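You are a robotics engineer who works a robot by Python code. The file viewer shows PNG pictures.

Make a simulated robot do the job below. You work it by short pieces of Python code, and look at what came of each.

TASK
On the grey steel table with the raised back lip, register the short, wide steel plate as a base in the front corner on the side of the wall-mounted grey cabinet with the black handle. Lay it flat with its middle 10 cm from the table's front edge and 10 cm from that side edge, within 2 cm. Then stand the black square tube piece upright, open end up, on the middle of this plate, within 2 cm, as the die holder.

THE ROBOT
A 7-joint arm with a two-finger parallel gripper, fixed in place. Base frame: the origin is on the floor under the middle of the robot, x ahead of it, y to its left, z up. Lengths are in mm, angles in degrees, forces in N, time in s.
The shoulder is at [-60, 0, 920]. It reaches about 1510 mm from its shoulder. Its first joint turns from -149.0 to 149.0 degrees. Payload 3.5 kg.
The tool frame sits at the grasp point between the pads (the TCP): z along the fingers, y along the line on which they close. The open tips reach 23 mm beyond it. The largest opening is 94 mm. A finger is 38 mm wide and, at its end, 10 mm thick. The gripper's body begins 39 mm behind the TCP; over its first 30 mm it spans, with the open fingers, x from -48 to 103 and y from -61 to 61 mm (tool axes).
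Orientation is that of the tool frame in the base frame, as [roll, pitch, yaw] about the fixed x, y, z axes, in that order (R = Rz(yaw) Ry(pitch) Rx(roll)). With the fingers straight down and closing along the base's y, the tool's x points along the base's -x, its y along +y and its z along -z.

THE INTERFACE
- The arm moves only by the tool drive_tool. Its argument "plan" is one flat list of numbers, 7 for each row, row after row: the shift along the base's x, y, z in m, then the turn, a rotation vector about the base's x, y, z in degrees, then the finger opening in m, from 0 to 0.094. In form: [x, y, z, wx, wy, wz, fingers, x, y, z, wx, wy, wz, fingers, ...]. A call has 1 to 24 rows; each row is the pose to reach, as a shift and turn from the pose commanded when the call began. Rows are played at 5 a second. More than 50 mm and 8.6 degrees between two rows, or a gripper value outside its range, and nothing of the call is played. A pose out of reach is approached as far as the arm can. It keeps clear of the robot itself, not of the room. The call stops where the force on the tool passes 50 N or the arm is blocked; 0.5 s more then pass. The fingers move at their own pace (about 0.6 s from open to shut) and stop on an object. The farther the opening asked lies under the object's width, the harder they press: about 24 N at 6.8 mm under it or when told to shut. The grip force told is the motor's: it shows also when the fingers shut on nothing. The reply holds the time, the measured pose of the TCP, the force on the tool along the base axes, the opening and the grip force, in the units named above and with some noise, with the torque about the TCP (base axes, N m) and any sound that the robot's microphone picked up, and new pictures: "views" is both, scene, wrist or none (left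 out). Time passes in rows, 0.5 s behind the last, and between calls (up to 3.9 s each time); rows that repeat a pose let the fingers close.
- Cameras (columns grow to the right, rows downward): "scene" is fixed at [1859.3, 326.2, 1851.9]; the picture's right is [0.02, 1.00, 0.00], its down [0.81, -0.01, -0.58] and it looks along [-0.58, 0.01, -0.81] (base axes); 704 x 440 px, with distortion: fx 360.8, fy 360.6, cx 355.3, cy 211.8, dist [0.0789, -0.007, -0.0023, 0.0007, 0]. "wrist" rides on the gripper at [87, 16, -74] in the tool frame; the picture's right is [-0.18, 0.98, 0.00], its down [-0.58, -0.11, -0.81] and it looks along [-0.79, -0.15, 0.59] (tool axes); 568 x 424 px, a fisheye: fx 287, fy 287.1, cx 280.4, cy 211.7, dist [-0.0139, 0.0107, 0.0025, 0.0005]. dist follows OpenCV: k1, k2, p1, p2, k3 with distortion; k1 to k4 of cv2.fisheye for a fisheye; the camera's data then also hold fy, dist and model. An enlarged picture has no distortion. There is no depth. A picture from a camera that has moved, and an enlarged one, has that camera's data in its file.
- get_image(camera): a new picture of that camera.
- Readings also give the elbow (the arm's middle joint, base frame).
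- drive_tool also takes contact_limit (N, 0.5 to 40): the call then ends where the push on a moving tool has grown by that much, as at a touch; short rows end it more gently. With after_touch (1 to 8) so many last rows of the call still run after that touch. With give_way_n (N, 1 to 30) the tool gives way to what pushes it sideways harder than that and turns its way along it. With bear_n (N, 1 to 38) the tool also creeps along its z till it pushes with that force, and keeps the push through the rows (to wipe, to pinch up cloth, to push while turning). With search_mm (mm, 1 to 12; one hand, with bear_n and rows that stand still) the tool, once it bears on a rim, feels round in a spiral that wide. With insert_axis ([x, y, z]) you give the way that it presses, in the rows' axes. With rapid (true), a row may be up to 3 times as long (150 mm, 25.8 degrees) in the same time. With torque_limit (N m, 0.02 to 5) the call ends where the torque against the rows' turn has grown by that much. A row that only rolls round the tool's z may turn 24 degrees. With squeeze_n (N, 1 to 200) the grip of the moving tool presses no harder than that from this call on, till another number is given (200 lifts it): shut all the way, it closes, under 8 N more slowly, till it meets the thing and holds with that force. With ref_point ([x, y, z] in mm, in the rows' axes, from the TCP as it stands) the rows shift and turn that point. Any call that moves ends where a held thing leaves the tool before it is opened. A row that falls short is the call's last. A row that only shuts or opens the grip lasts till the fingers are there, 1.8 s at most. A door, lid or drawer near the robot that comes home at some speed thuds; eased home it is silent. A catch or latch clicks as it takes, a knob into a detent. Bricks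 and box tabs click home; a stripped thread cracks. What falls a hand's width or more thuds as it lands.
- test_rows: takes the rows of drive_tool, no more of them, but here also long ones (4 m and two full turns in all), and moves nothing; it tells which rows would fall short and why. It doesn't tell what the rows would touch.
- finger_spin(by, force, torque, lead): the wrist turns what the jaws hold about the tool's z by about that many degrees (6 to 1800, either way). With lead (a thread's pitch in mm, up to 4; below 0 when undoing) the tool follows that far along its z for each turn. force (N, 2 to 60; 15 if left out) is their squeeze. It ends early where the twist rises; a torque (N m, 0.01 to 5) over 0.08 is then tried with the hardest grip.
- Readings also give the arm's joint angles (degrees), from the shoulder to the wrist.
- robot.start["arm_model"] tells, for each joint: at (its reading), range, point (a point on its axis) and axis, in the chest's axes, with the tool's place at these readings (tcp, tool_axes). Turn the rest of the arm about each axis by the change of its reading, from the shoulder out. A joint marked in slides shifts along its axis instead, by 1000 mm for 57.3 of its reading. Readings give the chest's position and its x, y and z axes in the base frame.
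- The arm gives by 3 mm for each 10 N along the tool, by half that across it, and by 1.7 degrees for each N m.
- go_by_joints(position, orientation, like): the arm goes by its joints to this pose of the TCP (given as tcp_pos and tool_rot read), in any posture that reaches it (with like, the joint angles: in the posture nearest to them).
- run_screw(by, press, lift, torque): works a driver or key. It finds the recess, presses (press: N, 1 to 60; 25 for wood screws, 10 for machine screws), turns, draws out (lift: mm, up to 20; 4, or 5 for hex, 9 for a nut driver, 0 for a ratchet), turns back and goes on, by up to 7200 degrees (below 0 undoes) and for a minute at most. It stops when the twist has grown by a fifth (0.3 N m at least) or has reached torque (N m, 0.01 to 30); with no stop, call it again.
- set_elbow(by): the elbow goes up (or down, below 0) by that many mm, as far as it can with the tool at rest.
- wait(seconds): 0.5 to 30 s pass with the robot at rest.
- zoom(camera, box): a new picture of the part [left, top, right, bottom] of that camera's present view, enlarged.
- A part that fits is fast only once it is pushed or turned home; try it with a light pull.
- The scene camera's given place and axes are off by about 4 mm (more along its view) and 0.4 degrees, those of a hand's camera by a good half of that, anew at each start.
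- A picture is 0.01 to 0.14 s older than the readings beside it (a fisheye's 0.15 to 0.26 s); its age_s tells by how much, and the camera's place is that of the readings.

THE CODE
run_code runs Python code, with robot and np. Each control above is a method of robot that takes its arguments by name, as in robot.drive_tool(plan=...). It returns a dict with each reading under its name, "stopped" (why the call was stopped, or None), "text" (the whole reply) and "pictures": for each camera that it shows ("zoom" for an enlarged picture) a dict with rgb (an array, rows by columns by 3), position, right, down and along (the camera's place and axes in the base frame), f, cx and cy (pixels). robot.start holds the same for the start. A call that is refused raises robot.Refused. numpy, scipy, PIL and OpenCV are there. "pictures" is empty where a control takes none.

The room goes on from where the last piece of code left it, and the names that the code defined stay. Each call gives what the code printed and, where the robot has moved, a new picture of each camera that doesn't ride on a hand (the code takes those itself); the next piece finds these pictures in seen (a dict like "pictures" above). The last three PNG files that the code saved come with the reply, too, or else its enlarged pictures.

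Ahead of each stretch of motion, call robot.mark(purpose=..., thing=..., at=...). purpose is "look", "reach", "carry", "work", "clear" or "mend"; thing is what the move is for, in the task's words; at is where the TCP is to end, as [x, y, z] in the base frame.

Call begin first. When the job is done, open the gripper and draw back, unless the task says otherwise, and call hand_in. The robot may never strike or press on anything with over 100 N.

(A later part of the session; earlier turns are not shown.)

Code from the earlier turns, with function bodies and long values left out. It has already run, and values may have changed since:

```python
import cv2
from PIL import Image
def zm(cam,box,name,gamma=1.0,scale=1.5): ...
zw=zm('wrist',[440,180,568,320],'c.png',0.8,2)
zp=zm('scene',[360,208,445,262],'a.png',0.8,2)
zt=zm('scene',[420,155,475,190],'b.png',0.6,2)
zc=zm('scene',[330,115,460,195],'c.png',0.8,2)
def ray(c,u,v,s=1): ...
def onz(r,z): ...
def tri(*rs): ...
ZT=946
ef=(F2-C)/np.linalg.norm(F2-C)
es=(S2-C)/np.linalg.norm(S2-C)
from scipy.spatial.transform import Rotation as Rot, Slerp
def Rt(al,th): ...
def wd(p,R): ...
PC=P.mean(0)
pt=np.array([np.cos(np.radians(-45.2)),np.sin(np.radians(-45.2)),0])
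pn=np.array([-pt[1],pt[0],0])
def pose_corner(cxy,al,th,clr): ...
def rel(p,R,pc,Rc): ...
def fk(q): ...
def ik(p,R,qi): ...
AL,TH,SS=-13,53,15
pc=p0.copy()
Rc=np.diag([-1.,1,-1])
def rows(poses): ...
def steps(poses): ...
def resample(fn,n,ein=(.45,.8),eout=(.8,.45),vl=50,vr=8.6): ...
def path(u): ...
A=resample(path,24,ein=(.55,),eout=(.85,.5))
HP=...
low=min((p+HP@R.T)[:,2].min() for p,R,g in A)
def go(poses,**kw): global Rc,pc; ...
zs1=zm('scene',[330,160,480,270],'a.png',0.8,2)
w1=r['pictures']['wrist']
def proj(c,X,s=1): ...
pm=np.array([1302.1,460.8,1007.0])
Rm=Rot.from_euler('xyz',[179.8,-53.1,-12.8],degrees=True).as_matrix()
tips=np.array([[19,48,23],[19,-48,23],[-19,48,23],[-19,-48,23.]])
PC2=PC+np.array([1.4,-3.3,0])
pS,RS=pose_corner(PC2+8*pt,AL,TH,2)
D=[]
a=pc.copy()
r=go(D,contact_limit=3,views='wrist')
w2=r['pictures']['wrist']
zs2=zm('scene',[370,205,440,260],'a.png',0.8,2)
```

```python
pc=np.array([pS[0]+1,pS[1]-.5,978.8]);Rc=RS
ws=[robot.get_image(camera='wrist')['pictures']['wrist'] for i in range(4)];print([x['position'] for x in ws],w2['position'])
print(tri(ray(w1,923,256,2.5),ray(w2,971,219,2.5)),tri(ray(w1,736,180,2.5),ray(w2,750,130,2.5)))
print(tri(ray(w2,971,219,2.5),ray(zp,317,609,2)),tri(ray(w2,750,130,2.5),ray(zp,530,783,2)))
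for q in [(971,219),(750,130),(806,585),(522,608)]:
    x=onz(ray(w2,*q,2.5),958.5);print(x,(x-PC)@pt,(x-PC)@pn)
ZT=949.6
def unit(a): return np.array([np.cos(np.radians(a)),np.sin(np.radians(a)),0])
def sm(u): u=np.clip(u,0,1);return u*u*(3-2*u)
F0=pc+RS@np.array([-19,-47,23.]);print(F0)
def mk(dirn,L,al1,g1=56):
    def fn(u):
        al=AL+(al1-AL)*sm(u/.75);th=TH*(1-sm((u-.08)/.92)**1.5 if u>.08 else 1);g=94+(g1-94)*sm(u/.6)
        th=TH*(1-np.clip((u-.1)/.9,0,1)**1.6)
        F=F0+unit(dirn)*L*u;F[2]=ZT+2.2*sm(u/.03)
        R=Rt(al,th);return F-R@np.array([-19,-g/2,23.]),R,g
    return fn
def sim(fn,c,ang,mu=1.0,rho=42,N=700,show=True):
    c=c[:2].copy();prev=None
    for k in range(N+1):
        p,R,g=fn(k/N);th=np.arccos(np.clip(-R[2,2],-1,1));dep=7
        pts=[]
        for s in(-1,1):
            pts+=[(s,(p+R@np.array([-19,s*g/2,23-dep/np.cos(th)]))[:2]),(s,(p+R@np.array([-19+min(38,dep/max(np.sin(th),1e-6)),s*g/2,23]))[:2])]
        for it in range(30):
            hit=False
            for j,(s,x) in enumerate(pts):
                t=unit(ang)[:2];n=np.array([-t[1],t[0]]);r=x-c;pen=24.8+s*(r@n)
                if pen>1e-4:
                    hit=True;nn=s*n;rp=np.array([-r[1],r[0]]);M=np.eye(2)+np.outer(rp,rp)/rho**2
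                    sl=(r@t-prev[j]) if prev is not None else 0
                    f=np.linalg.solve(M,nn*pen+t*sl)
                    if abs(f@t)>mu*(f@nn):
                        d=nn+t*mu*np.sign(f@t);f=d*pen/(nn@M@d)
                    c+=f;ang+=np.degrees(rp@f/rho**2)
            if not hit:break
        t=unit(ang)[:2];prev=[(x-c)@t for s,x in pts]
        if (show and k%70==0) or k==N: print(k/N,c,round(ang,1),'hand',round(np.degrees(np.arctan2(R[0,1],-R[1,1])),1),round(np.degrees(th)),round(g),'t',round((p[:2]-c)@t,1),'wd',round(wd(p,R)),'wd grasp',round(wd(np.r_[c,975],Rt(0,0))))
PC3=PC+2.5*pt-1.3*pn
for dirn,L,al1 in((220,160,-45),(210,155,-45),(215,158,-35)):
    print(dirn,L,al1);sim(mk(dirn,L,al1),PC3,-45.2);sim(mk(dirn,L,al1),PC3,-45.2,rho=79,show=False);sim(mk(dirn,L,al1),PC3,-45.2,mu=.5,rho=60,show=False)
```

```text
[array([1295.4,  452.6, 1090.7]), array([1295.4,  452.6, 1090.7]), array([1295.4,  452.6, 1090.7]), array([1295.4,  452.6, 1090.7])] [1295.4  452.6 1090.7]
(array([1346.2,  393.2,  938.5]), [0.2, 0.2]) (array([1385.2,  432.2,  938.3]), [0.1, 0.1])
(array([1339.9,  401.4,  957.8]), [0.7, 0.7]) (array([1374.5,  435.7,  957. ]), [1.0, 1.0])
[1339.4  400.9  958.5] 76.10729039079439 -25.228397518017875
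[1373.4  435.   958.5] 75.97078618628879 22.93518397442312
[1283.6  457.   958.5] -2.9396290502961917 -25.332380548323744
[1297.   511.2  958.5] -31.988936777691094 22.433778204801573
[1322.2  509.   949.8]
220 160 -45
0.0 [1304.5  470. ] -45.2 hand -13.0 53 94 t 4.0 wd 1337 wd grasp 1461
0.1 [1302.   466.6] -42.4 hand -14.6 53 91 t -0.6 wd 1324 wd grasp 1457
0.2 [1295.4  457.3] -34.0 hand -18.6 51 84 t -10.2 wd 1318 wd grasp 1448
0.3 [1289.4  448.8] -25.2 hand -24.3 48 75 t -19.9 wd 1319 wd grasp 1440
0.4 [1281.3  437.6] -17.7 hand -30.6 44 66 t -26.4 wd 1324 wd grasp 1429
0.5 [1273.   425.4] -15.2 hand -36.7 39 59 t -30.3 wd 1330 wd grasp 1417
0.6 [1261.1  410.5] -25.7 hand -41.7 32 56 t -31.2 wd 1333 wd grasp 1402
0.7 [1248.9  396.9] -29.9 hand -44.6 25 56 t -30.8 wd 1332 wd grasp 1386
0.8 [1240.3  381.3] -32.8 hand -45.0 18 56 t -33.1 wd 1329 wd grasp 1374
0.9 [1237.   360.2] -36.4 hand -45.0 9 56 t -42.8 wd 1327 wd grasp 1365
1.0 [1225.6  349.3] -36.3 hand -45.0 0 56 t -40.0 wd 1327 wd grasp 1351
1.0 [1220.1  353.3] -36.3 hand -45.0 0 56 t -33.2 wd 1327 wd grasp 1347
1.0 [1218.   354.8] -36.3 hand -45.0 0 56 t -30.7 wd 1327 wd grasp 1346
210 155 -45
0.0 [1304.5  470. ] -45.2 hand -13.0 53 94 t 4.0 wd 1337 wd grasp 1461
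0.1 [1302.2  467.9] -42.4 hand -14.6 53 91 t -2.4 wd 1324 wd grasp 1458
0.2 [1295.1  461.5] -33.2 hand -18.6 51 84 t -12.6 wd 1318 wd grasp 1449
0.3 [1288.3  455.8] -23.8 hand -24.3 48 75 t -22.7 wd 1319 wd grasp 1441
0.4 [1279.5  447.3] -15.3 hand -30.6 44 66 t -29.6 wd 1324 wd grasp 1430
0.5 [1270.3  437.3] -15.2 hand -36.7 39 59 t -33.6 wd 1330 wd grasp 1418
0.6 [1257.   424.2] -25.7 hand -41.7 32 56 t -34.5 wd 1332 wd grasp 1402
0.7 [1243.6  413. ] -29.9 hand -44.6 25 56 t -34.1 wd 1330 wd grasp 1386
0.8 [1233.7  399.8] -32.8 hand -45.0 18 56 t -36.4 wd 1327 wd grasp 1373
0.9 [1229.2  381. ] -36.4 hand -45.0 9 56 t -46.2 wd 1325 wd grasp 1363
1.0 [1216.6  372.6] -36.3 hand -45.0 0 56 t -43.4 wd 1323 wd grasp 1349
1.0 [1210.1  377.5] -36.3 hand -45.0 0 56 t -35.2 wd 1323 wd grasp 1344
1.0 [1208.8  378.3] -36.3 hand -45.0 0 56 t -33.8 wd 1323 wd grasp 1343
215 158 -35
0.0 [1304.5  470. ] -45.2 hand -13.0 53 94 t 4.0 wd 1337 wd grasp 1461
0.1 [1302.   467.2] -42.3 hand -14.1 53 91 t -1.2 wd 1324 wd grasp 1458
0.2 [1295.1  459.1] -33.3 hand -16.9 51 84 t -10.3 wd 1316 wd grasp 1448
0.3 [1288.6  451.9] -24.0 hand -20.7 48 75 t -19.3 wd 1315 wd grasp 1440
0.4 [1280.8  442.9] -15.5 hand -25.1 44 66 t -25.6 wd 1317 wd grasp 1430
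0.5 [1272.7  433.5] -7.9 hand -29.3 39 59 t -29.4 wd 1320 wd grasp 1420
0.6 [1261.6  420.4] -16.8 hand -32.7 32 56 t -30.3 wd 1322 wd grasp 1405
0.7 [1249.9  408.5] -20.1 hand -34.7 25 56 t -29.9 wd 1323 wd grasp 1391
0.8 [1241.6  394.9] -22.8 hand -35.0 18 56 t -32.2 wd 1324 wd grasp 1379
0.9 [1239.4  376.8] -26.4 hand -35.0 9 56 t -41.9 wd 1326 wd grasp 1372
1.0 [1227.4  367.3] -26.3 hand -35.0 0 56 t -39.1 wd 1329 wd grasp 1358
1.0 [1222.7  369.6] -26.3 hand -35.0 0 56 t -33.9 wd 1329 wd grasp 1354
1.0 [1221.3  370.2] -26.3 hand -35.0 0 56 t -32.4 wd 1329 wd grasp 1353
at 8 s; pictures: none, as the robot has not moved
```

```python
from scipy.interpolate import PchipInterpolator as PI
t0,n0=(F0-PC3)@pt,(F0-PC3)@pn;print(t0,n0)
def mk2(tm,gend=58):
    U=[0,.05,.12,.25,.42,.6,.8,1]
    K=PI(U,np.array([[t0,n0,AL,TH,94,.2],[t0+.5*(tm-t0),n0-5,AL-.3,TH,94,2.0],[tm,n0-13,AL-2,TH,94,2.0],[tm-3,4,-27,52,94,2.0],[tm-6,-27,-41,48,88,2.0],[tm-13,-59,-45,41,76,2.0],[tm-23,-95,-45,29,64,2.0],[tm-34,-128,-45,13,gend+2,2.0]]))
    def fn(u):
        t,n,al,th,g,cl=K(u);F=PC3+t*pt+n*pn;F[2]=ZT+cl;R=Rt(al,th);return F-R@np.array([-19,-g/2,23.]),R,g
    return fn
for tm in (2,5,8):
    print('tm',tm);sim(mk2(tm),PC3,-45.2,show=tm==5)
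    for e in(-4,4): sim(mk2(tm),PC3+e*pt,-45.2,show=False);sim(mk2(tm),PC3+e/2*pn,-45.2,rho=70,mu=.6,show=False)
B=resample(mk2(5),20,vl=12,vr=5,ein=(.4,.6,.8));print(*steps(B),sep='\n');print(np.array([wd(p,R) for p,R,g in B]))
print(robot.test_rows(plan=rows(B))['text'])
```

```text
-15.157694072572884 40.09643857782153
tm 2
1.0 [1191.5  366.1] -38.3 hand -45.0 13 60 t -13.2 wd 1296 wd grasp 1323
1.0 [1184.6  373.9] -44.9 hand -45.0 13 60 t -2.4 wd 1296 wd grasp 1319
1.0 [1187.5  371. ] -44.8 hand -45.0 13 60 t -6.4 wd 1296 wd grasp 1321
1.0 [1200.6  359.4] -29.9 hand -45.0 13 60 t -24.7 wd 1296 wd grasp 1330
1.0 [1191.4  366.8] -42.1 hand -45.0 13 60 t -12.4 wd 1296 wd grasp 1323
tm 5
0.0 [1304.5  470. ] -45.2 hand -13.0 53 94 t 4.0 wd 1337 wd grasp 1461
0.1 [1304.5  470. ] -45.2 hand -14.3 53 94 t 21.9 wd 1336 wd grasp 1461
0.2 [1294.   459.5] -43.1 hand -21.8 53 94 t 15.1 wd 1329 wd grasp 1448
0.3 [1281.8  448.4] -39.4 hand -31.7 51 93 t 4.6 wd 1327 wd grasp 1433
0.4 [1269.1  436.5] -37.8 hand -40.1 49 89 t -2.6 wd 1329 wd grasp 1417
0.5 [1254.2  426. ] -39.5 hand -43.5 45 83 t -2.9 wd 1325 wd grasp 1400
0.6 [1238.9  416.2] -40.8 hand -45.0 41 76 t -1.6 wd 1318 wd grasp 1383
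0.7 [1223.5  406.2] -42.5 hand -45.0 36 69 t 0.8 wd 1311 wd grasp 1365
0.8 [1208.8  396.2] -44.5 hand -45.0 29 64 t 2.5 wd 1304 wd grasp 1348
0.9 [1196.6  384.6] -44.8 hand -45.0 22 61 t 1.3 wd 1300 wd grasp 1334
1.0 [1187.8  370.7] -44.9 hand -45.0 13 60 t -3.9 wd 1297 wd grasp 1321
1.0 [1184.   374.5] -44.9 hand -45.0 13 60 t 1.5 wd 1297 wd grasp 1319
1.0 [1185.1  373.4] -44.8 hand -45.0 13 60 t -0.0 wd 1297 wd grasp 1319
1.0 [1196.9  360.6] -30.1 hand -45.0 13 60 t -18.0 wd 1297 wd grasp 1327
1.0 [1187.5  370.9] -44.8 hand -45.0 13 60 t -3.5 wd 1297 wd grasp 1321
tm 8
1.0 [1187.3  371.2] -44.9 hand -45.0 13 60 t -0.1 wd 1298 wd grasp 1321
1.0 [1182.4  376.1] -44.9 hand -45.0 13 60 t 6.8 wd 1298 wd grasp 1318
1.0 [1184.   374.4] -44.9 hand -45.0 13 60 t 4.4 wd 1298 wd grasp 1319
1.0 [1191.   367.5] -44.9 hand -45.0 13 60 t -5.4 wd 1298 wd grasp 1323
1.0 [1186.6  371.9] -44.8 hand -45.0 13 60 t 0.8 wd 1298 wd grasp 1320
[ 4.1  6.2  8.2  9.1  9.9  9.3  9.7  8.5  8.3  9.8 10.3 10.3 10.3 10.3
 10.1  9.7  8.8  8.1  6.2  3.4]
[0.  0.2 0.7 2.6 4.2 4.3 4.3 4.3 4.3 3.9 3.1 3.3 3.3 3.9 4.3 4.3 4.3 4.3
 3.4 1.9]
[1337.  1336.8 1336.3 1332.4 1329.6 1328.1 1327.  1327.6 1328.9 1328.2
 1325.  1321.1 1315.5 1310.5 1306.3 1302.7 1300.2 1298.5 1297.5 1297. ]
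every row is in reach
at 8 s; pictures: scene
```

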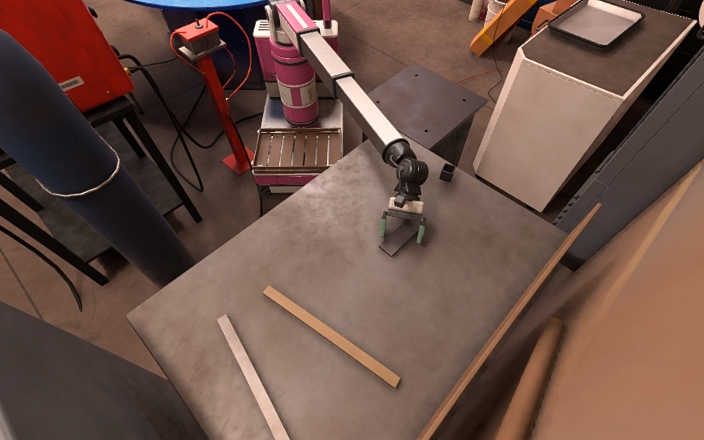

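```python
B=resample(mk2(8),20,vl=12,vr=5,ein=(.4,.6,.8))
B=[(p+[0,0,.7],R,g) for p,R,g in B]
print([round((p+R@np.array([-19,0,23]))[2]-ZT,1) for p,R,g in B],max(wd(p,R) for p,R,g in B))
t=robot.test_rows(plan=rows(B))['text'];print(t);assert 'every row' in t
robot.mark(purpose='work',thing='short, wide steel plate (draw it into reach)',at=[float(x) for x in B[-1][0]])
r=go(B,views='wrist');print(pc)
w3=r['pictures']['wrist'];Image.fromarray(w3['rgb']).resize((1420,1060),Image.LANCZOS).save('w.png')
zs3=zm('scene',[325,175,420,240],'a.png',0.8,2)
```

```text
[np.float64(1.7), np.float64(2.6), np.float64(2.7), np.float64(2.7), np.float64(2.7), np.float64(2.7), np.float64(2.7), np.float64(2.7), np.float64(2.7), np.float64(2.7), np.float64(2.7), np.float64(2.7), np.float64(2.7), np.float64(2.7), np.float64(2.7), np.float64(2.7), np.float64(2.7), np.float64(2.7), np.float64(2.7), np.float64(2.7)] 1337.4572950418492
every row is in reach
clock: 12.1
tcp_pos: [1183.9, 367.1, 980.4]
tool_rot: [-180.0, -13.0, -44.8]
wrist_force: [2.0, 1.5, 0.6]
ft_torque: [0.04, -0.06, -0.05]
opening: 61.7
grip_force: 1.0
joint angles: [-18.0, 100.2, 21.3, 22.2, -11.7, -94.0, -118.6]
elbow: [1064.4, 361.6, 1132.2]
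joints allow a turn about the tool's z of: [290.0, -50.0]
chest position: [-60.1, -0.7, 918.4]
chest axes: [[1.0, 0.0001, -0.0001], [-0.0001, 1.0, -0.0008], [0.0001, 0.0008, 1.0]]
[1183.5  367.6  979. ]
at 12 s; pictures: scene, w.png, a.png
```

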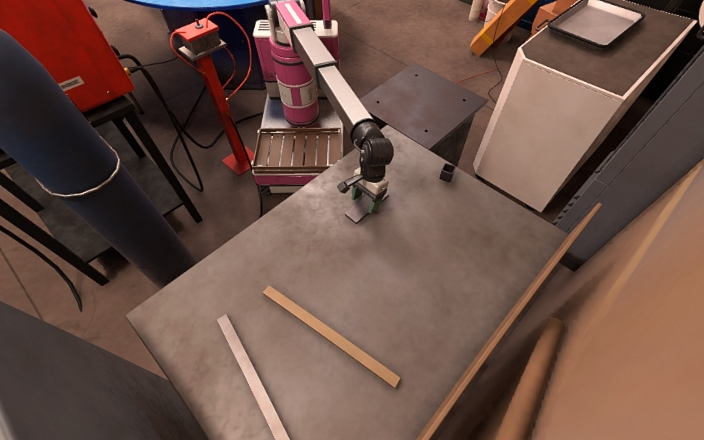

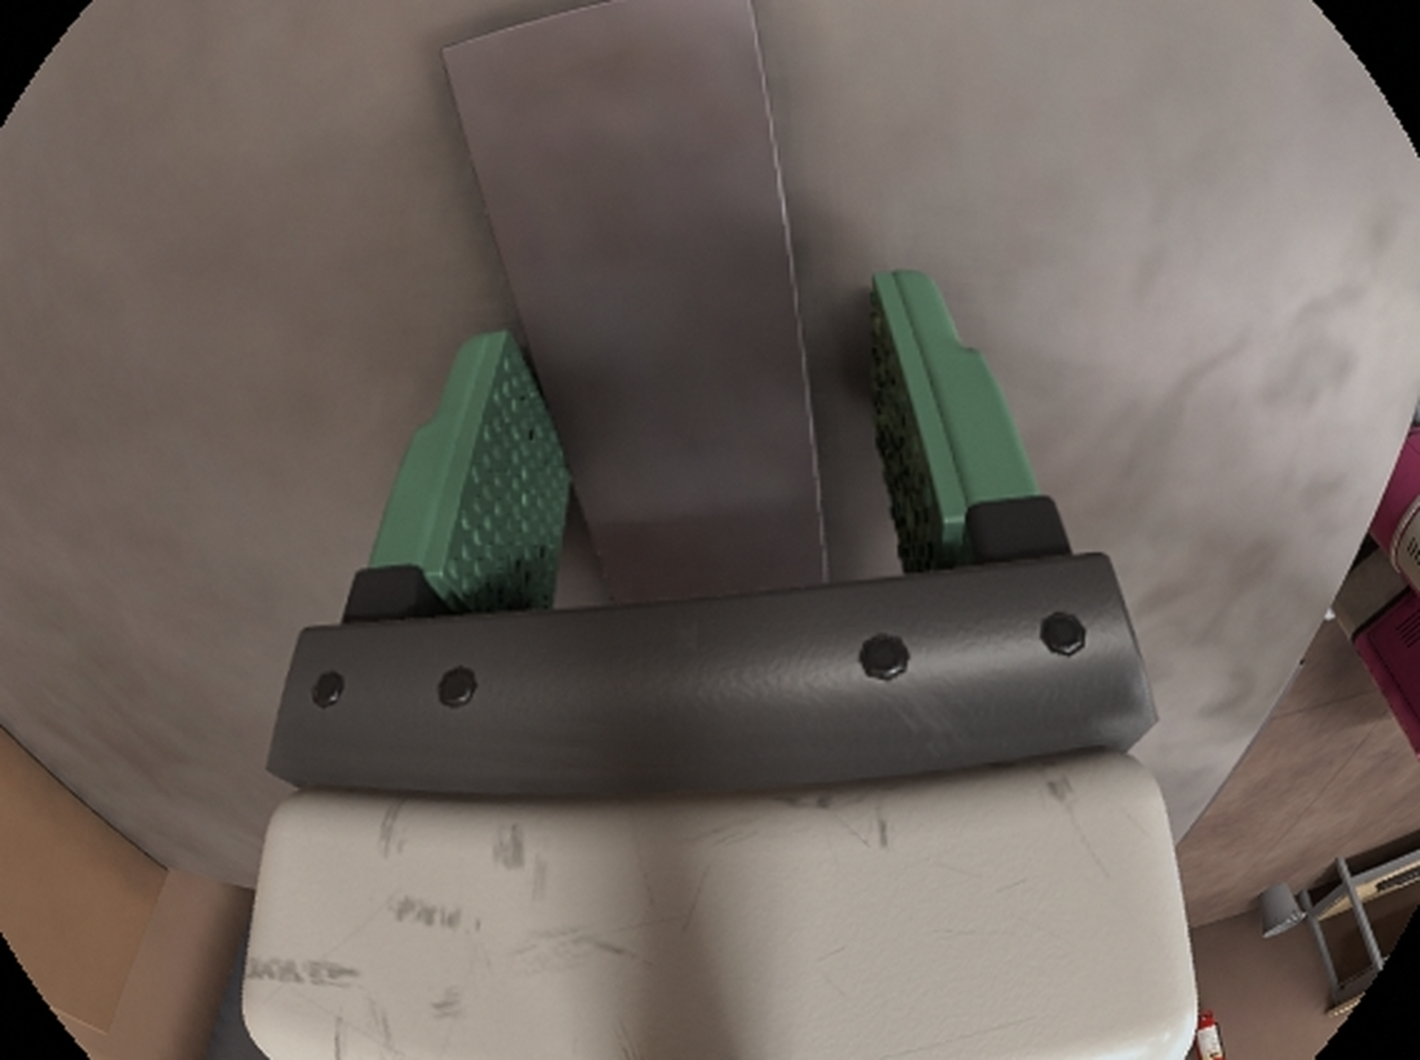

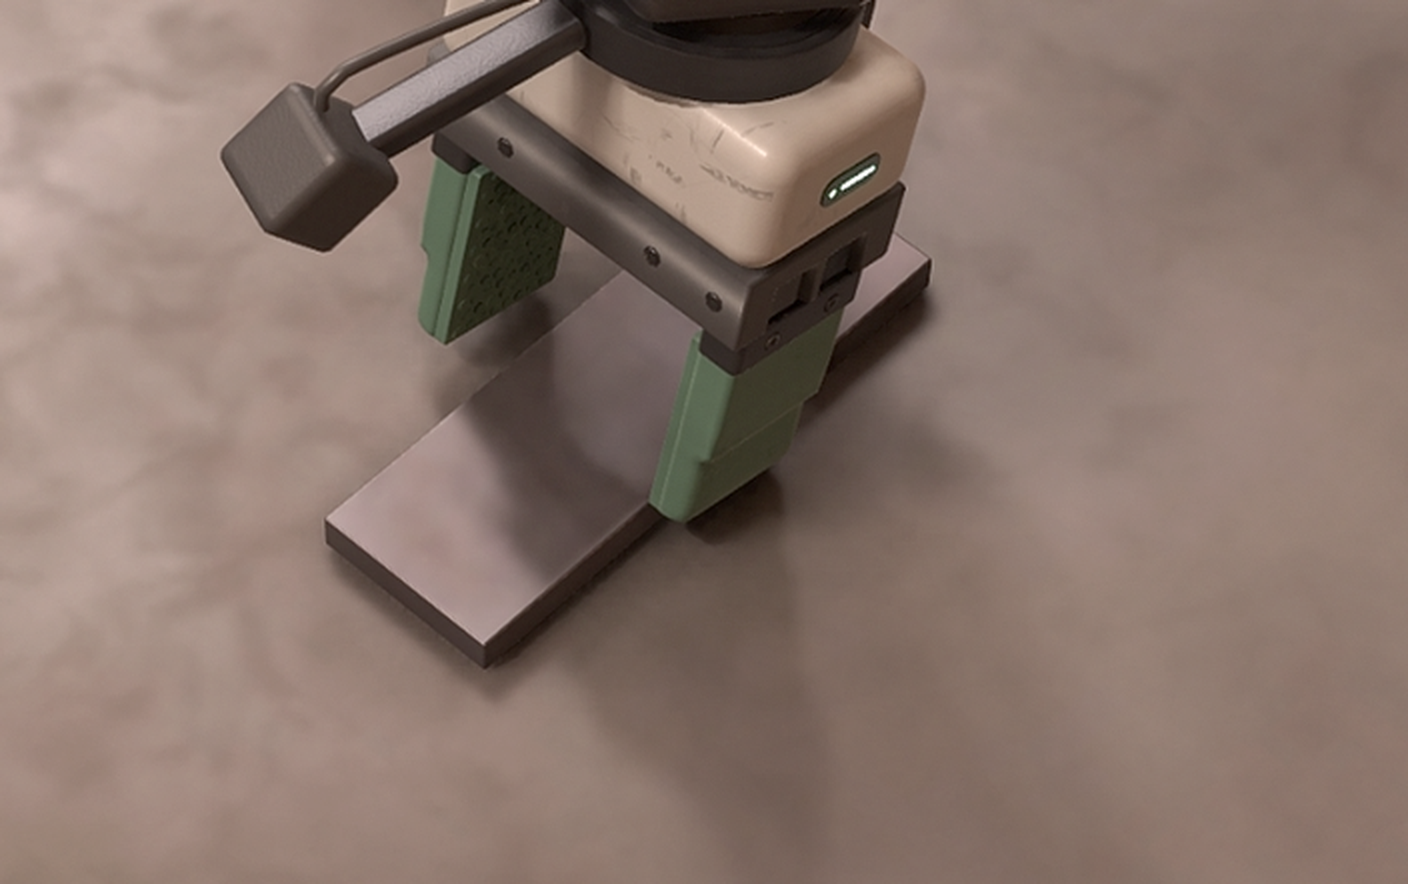

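```python
pm=np.array(r['tcp_pos']);Rm=Rot.from_euler('xyz',r['tool_rot'],degrees=True).as_matrix()
tips=np.array([[19,31.8,23],[19,-31.8,23],[-19,31.8,23]]);print(proj(zs3,pm+tips@Rm.T,2))
for q,X in zip([(446,344),(648,503),(556,279)],pm+tips@Rm.T): print(X,onz(ray(zs3,*q,2),X[2])-X)
for zt_ in (955.6,959):
    Q=np.array([onz(ray(zs3,*p,2),zt_) for p in [(325,518),(484,644),(931,259)]]);c=(Q[0]+Q[2])/2;d=Q[1]-Q[2]
    print(zt_,c,np.linalg.norm(d),np.linalg.norm(Q[0]-Q[1]),np.degrees(np.arctan2(d[1],d[0])),(c-pm)@pt,(c-pm)@pn)
for q in [(443,48),(751,2),(827,582),(612,600)]:
    x=onz(ray(w3,*q,2.5),958.5);print(x,(x-pm)@pt,(x-pm)@pn)
for q in [(1419,420),(1325,615),(1240,770),(1182,850)]:
    x=onz(ray(w3,*q,2.5),ZT);print('front edge',x,x[:2].sum())
for zz in (946,949.3):
    C_=onz(ray(zc,625,110,2),zz);print(C_,C_[:2].sum(),C_+100*ef+100*es)
```

```text
[[425.5 333. ]
 [630.3 489.7]
 [536.4 264.1]]
[1178.3  327.8  962.3] [3.2 4.6 0. ]
[1223.1  373.   962.3] [3.7 3.8 0. ]
[1152.   353.9  953.7] [4.5 4.4 0. ]
955.6 [1189.3  375.2  955.6] 149.80181307719218 49.13216262995082 -45.053357566119274 -1.9713833828642158 9.51275445323733
959 [1191.8  375.   959. ] 149.23355896086653 48.945786022852815 -45.053357566119374 -0.04851221861508721 11.185297193585907
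[1255.5  333.9  958.5] 73.9876230777279 27.3866489246557
[1219.6  303.8  958.5] 70.05115348236379 -19.29220723583415
[1137.3  385.8  958.5] -46.13172632430507 -19.89022542812097
[1172.6  419.9  958.5] -45.408857175040616 29.136643729981866
front edge [1030.3  246.7  949.6] 1277.0105792669715
front edge [976.6 302.5 949.6] 1279.0693107288635
front edge [897.1 368.9 949.6] 1266.008876597331
front edge [832.4 427.4 949.6] 1259.7654363300817
[819.1 464.1 946. ] 1283.2772563670178 [960.3 464.2 946. ]
[822.9 463.6 949.3] 1286.5638609083458 [964.1 463.7 949.3]
at 12 s; pictures: none, as the robot has not moved
```

```python
a=pc.copy();b=a+5.3*pn;b[2]=974.2
Gs=[(a+(b-a)*np.array([f,f,fz]),Rt(-45,th),g) for f,fz,th,g in((.35,.25,9,60),(.8,.7,3.5,60),(1,1,0,57),(1,1,0,35))]
robot.mark(purpose='reach',thing='short, wide steel plate',at=[float(x) for x in b])
r=go(Gs)
if r['stopped'] is None and 44<r['opening']<51 and r['grip_force']>15:
    GOAL=np.array([959.6,459.2,974.2])
    a=pc.copy();e=GOAL+[0,0,7]
    def bez(pts,u):
        pts=[np.array(p,float) for p in pts]
        while len(pts)>1: pts=[x+(y-x)*u for x,y in zip(pts,pts[1:])]
        return pts[0]
    Cc=resample(lambda u:(bez([a,a+[0,0,55],(a+e)/2+[0,0,35],e+[0,0,45],e],u),Rt(-45,0),35),16,ein=(.15,.35,.6,.85),eout=(.85,.6,.35,.15))
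    t=robot.test_rows(plan=rows(Cc))['text'];print(t);assert 'every row' in t
    robot.mark(purpose='carry',thing='short, wide steel plate',at=[float(x) for x in GOAL])
    r=go(Cc,views='wrist')
    w4=r['pictures']['wrist'];Image.fromarray(w4['rgb']).resize((1420,1060),Image.LANCZOS).save('w.png')
    zs4=zm('scene',[330,115,460,195],'a.png',0.8,2)
```

```text
clock: 14.2
tcp_pos: [1187.0, 370.5, 974.5]
tool_rot: [180.0, -0.2, -44.9]
wrist_force: [0.7, -0.7, -2.0]
ft_torque: [0.1, 0.05, 0.0]
opening: 49.8
grip_force: 24.3
joint angles: [-16.5, 100.0, 21.9, 22.8, -0.1, -99.9, -118.6]
elbow: [1091.2, 341.9, 1132.0]
joints allow a turn about the tool's z of: [290.0, -50.0]
chest position: [-60.0, -0.7, 918.4]
chest axes: [[1.0, 0.0, -0.0002], [0.0, 1.0, -0.0009], [0.0002, 0.0009, 1.0]]
every row is in reach
clock: 17.7
tcp_pos: [959.4, 461.6, 983.1]
tool_rot: [180.0, -0.3, -44.8]
wrist_force: [0.0, -0.4, -6.4]
ft_torque: [0.0, -0.02, 0.01]
opening: 49.8
grip_force: 24.2
joint angles: [-24.3, 102.0, 16.9, 17.7, -0.2, -101.9, -111.0]
elbow: [870.3, 421.3, 1133.9]
joints allow a turn about the tool's z of: [280.0, -60.0]
chest position: [-60.1, -0.5, 918.4]
chest axes: [[1.0, 0.0001, -0.0001], [-0.0001, 1.0, -0.0011], [0.0001, 0.0011, 1.0]]
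at 18 s; pictures: scene, w.png, a.png
```

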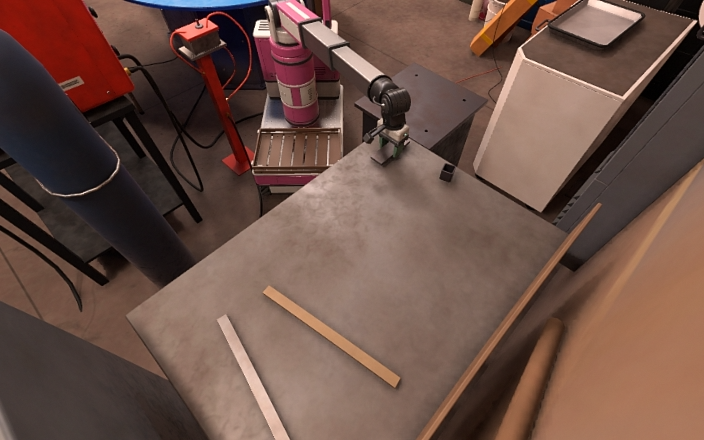

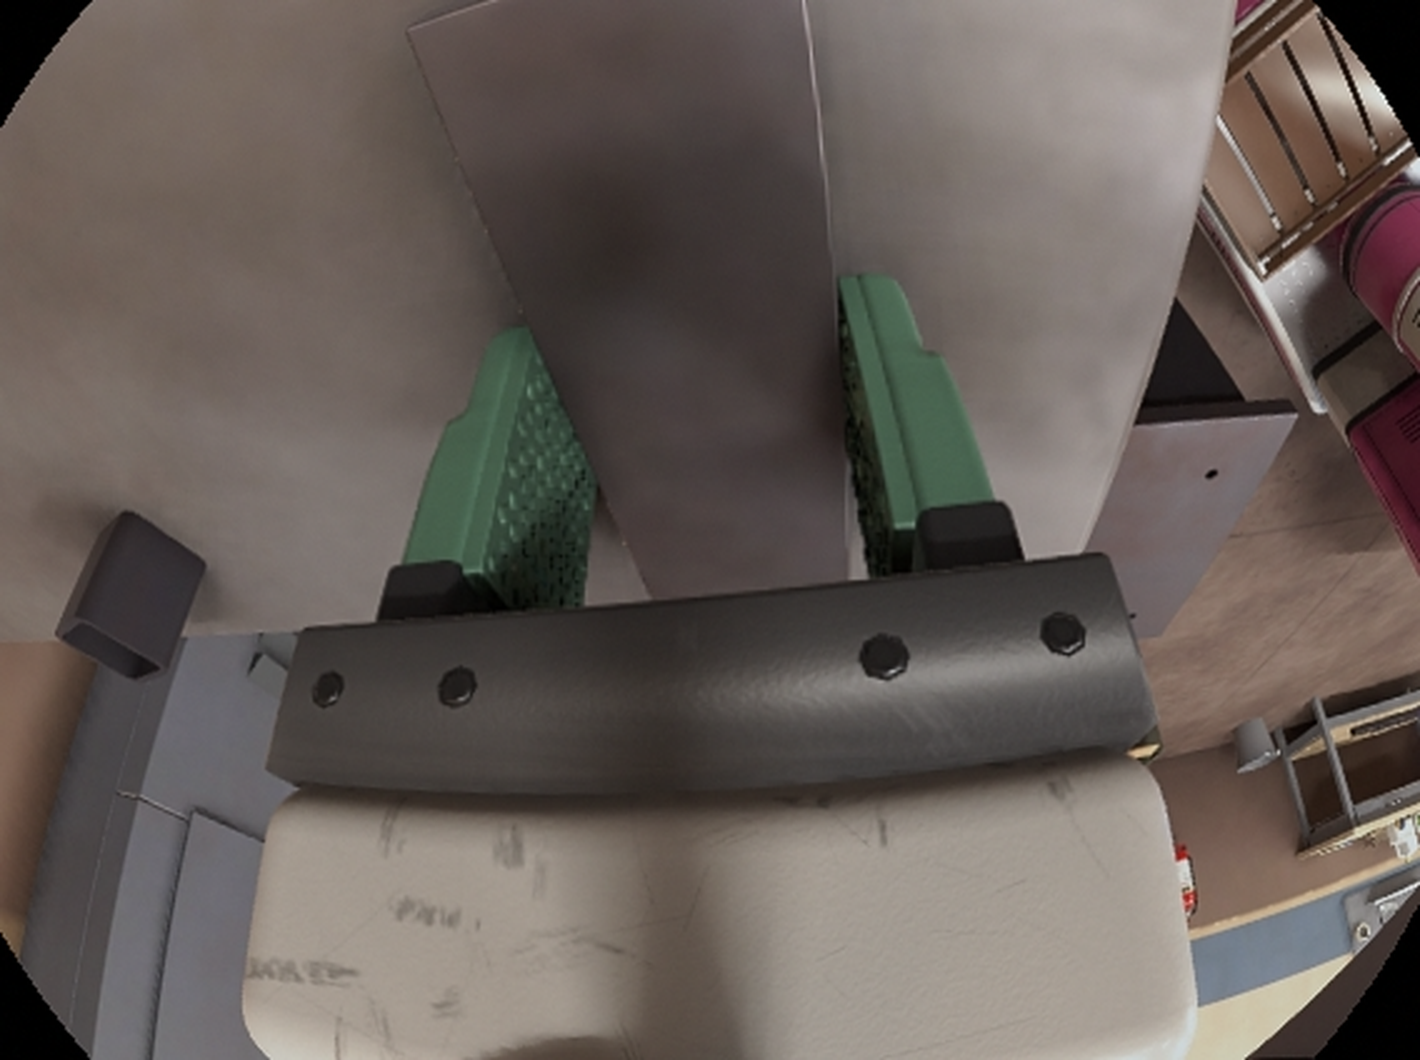

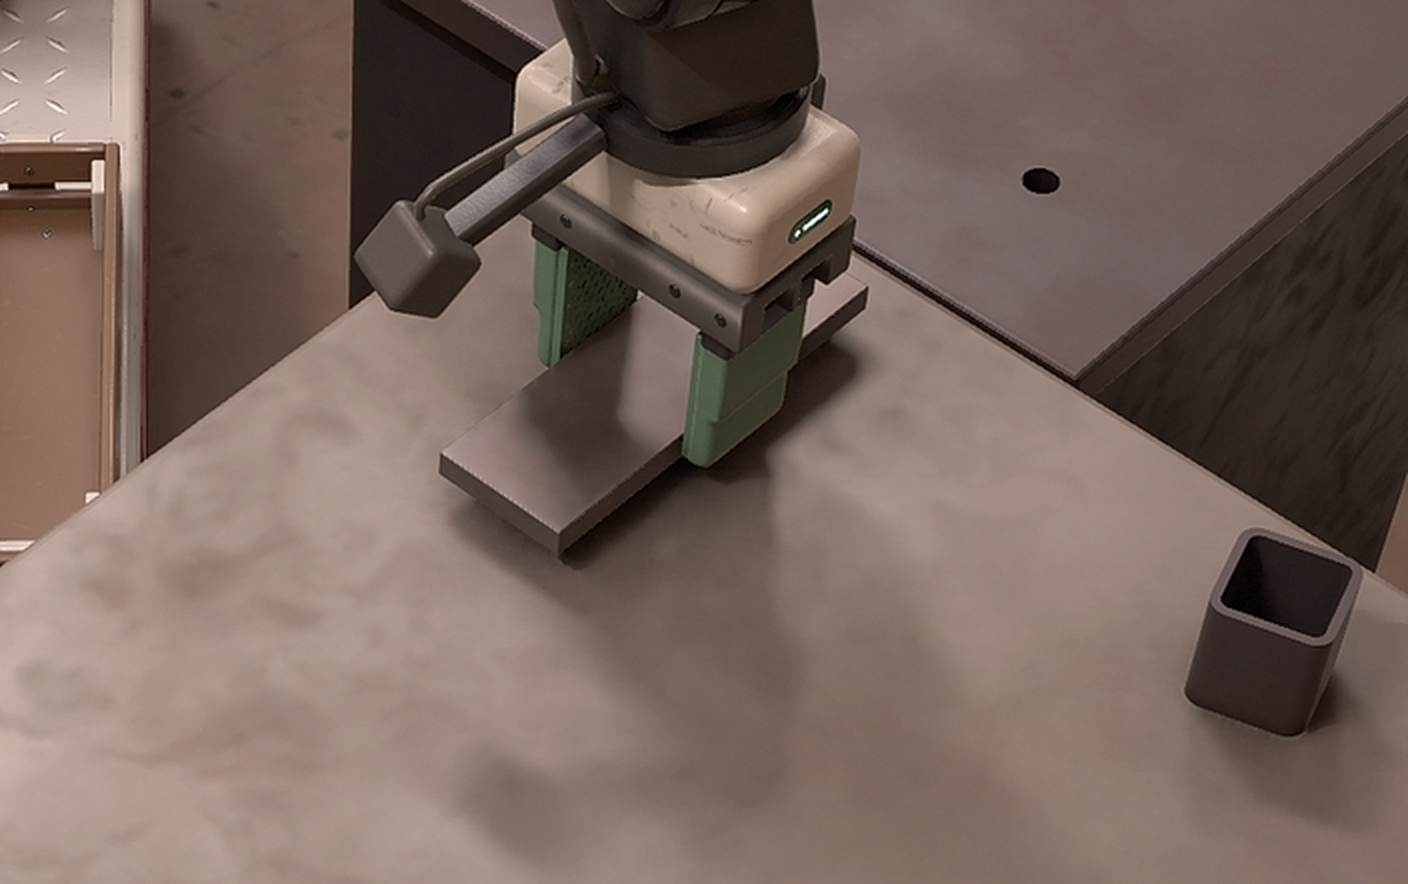

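```python
pm=np.array(r['tcp_pos']);Cs=onz(ray(zc,625,110,2),949.3)
Q=np.array([onz(ray(zs4,*p,2),959+8) for p in [(440,452),(559,535),(868,288)]]);c=(Q[0]+Q[2])/2
print(c,c-pm,'from side',(c-Cs)@ef,'from front',(c-Cs)@es,np.linalg.norm(Q[1]-Q[2]))
for q in [(1233,20),(1200,205),(1142,400),(1088,550)]:
    x=onz(ray(w4,*q,2.5),ZT);print('front',(pm-x)@es)
for q in [(10,643),(195,635),(290,631)]:
    x=onz(ray(w4,*q,2.5),ZT);print('side',(pm-x)@ef,x)
zw4=zm('wrist',[5,190,105,285],'a.png',0.6,2)
```

```text
[964.3 462.8 967. ] [  4.9   1.2 -16.1] from side 100.40486951623181 from front 99.1849570131895 149.33908157268166
front 97.14111286017746
front 97.64386871376898
front 97.0943785154361
front 98.08866730444682
side 88.0922176910059 [1191.3  817.4  949.6]
side 86.34270442506312 [1059.2  683.1  949.6]
side 86.78059421958514 [1018.9  643.5  949.6]
at 18 s; pictures: a.png
```

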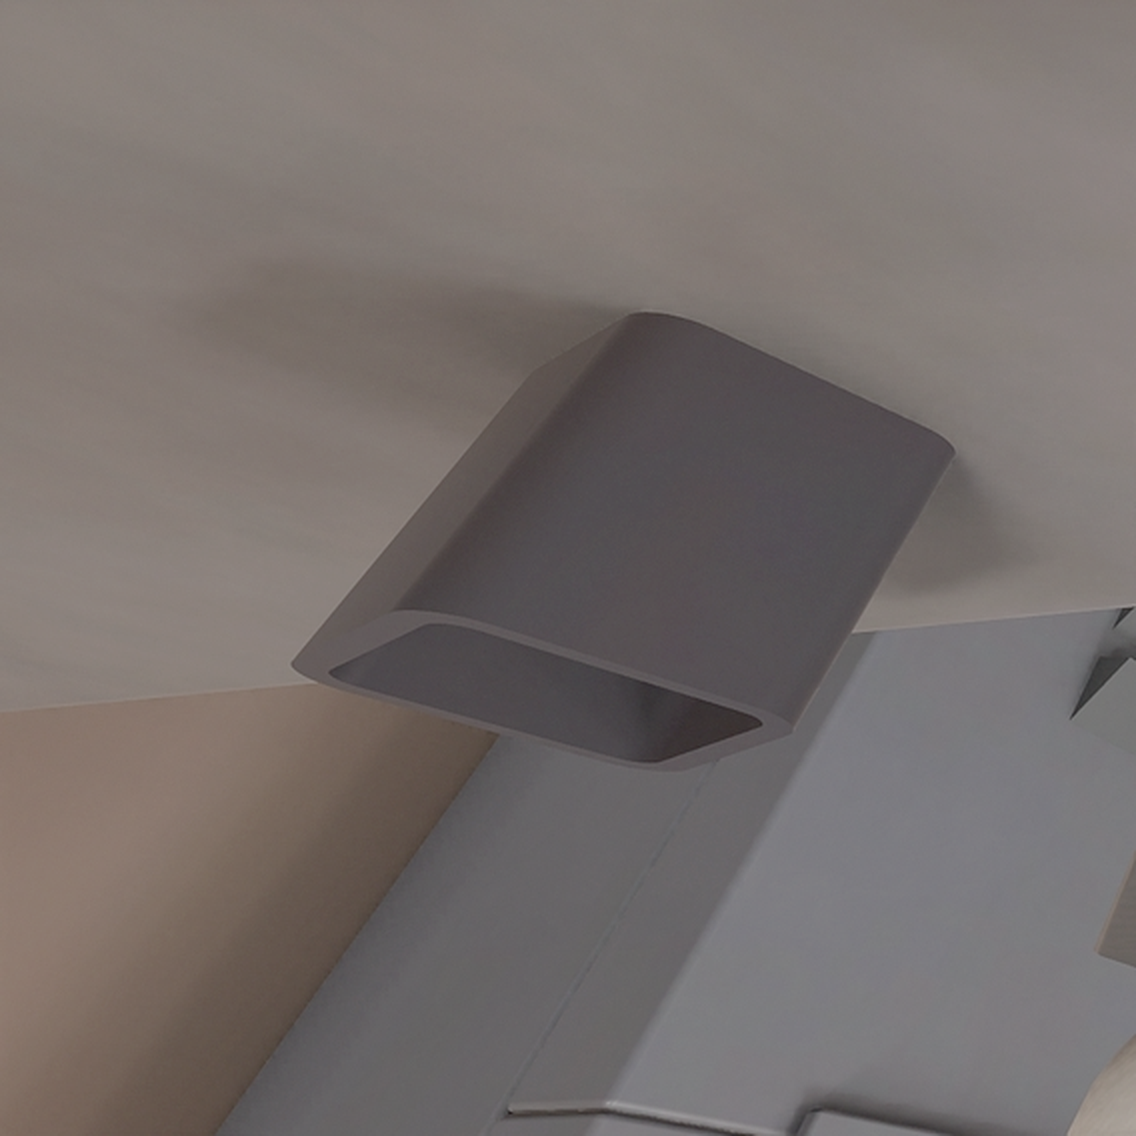

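```python
print(tri(ray(zw4,545,692,2),ray(zt,738,337,2)),onz(ray(zt,738,337,2),990.3))
a=pc.copy();sh=1.5*ef+.8*es
D=[(a+sh*f+[0,0,-dz],Rt(-45,0),35) for f,dz in((.5,2.5),(1,5),(1,6.5),(1,8),(1,9.2),(1,10.4),(1,11.6),(1,12.8))]
r=go(D,contact_limit=5.5)
zs5=zm('scene',[350,125,430,180],'a.png',0.8,2)
```

```text
(array([1078.8,  638. ,  985.1]), [2.3, 2.3]) [1080.6  637.6  990.3]
clock: 19.9
tcp_pos: [961.5, 458.6, 974.5]
tool_rot: [180.0, -0.2, -44.8]
wrist_force: [0.2, 0.3, -4.3]
ft_torque: [0.09, 0.07, -0.02]
opening: 49.8
grip_force: 24.3
joint angles: [-24.2, 101.5, 16.8, 17.7, -0.2, -101.4, -111.0]
elbow: [871.2, 420.6, 1126.6]
joints allow a turn about the tool's z of: [280.0, -60.0]
chest position: [-60.1, -0.5, 918.4]
chest axes: [[1.0, 0.0, -0.0001], [0.0, 1.0, -0.0011], [0.0001, 0.0011, 1.0]]
stopped in row 8: the force on the tool changed by as much as was asked; the commanded pose now lies on the row's line, as far along as the tool got
at 20 s; pictures: scene, a.png
```

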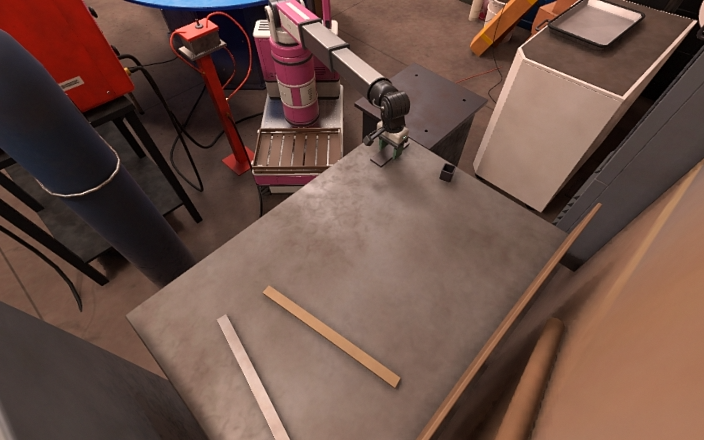

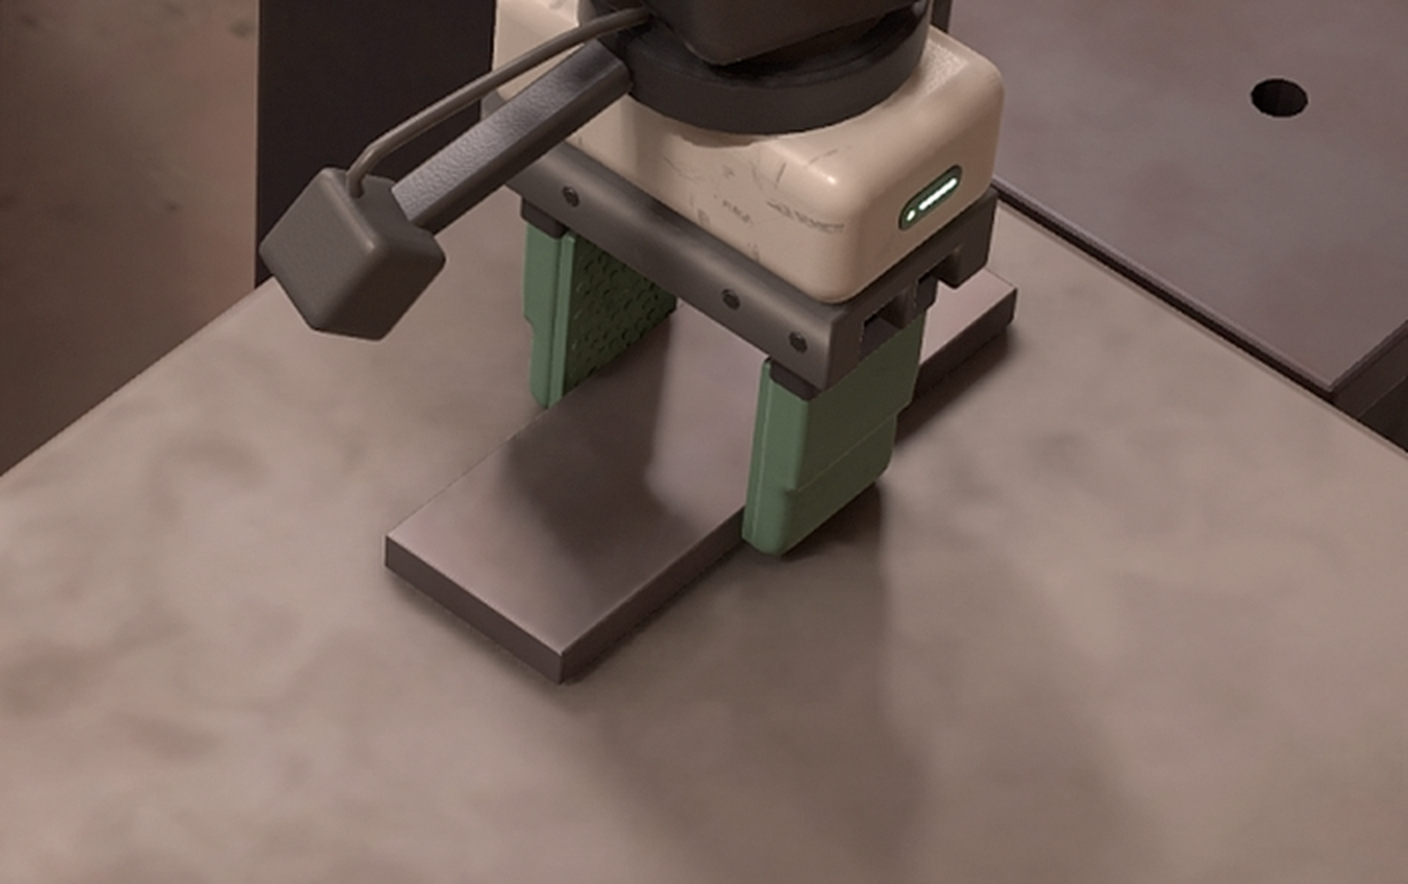

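```python
pc=np.array([*(a+sh)[:2],974.5]);Rc=Rt(-45,0);PL=pc.copy()
TB=np.array([1076.6,634.2,979.5]);a=pc.copy();e=TB+[0,0,48]
robot.mark(purpose='clear',thing='short, wide steel plate',at=[float(x) for x in a+[0,0,22]])
r=go([(a,Rc,74),(a+[0,0,4],Rc,74),(a+[0,0,12],Rc,74),(a+[0,0,22],Rc,74)])
a=pc.copy()
T1=resample(lambda u:(bez([a,a+[0,0,40],e+[-20,-30,28],e],u),Rt(-45+17*sm(u),0),74),11,ein=(.35,.7),eout=(.8,.5,.25))
t=robot.test_rows(plan=rows(T1))['text'];print(t);assert 'every row' in t and r['opening']>70
robot.mark(purpose='reach',thing='black square tube piece',at=[float(x) for x in TB])
r=go(T1,views='wrist');print(pc)
w6=r['pictures']['wrist'];Image.fromarray(w6['rgb']).resize((1420,1060),Image.LANCZOS).save('w.png')
zs6=zm('scene',[410,135,490,190],'a.png',0.7,2)
zs7=zm('scene',[345,120,435,178],'b.png',0.8,2)
```

```text
clock: 21.4
tcp_pos: [960.0, 459.0, 996.3]
tool_rot: [179.9, -0.3, -44.8]
wrist_force: [0.2, -0.4, -0.3]
ft_torque: [0.05, 0.03, -0.01]
opening: 73.5
grip_force: 0.1
joint angles: [-24.2, 102.6, 17.0, 17.8, -0.2, -102.6, -111.0]
elbow: [872.1, 419.3, 1149.5]
joints allow a turn about the tool's z of: [280.0, -60.0]
chest position: [-60.3, -0.6, 918.4]
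chest axes: [[1.0, 0.0, 0.0001], [0.0, 1.0, -0.001], [-0.0001, 0.001, 1.0]]
every row is in reach
clock: 24.0
tcp_pos: [1076.9, 632.6, 1027.3]
tool_rot: [179.7, -0.1, -27.9]
wrist_force: [-0.5, 0.8, -1.3]
ft_torque: [0.02, 0.02, 0.01]
opening: 73.5
grip_force: 0.1
joint angles: [-29.1, 102.2, 22.3, 23.1, -0.1, -102.4, -122.9]
elbow: [991.0, 587.4, 1178.9]
joints allow a turn about the tool's z of: [290.0, -50.0]
chest position: [-60.2, -0.3, 918.4]
chest axes: [[1.0, 0.0, 0.0], [0.0, 1.0, -0.0013], [0.0, 0.0013, 1.0]]
[1076.6  634.2 1027.5]
at 24 s; pictures: scene, w.png, a.png, b.png
```

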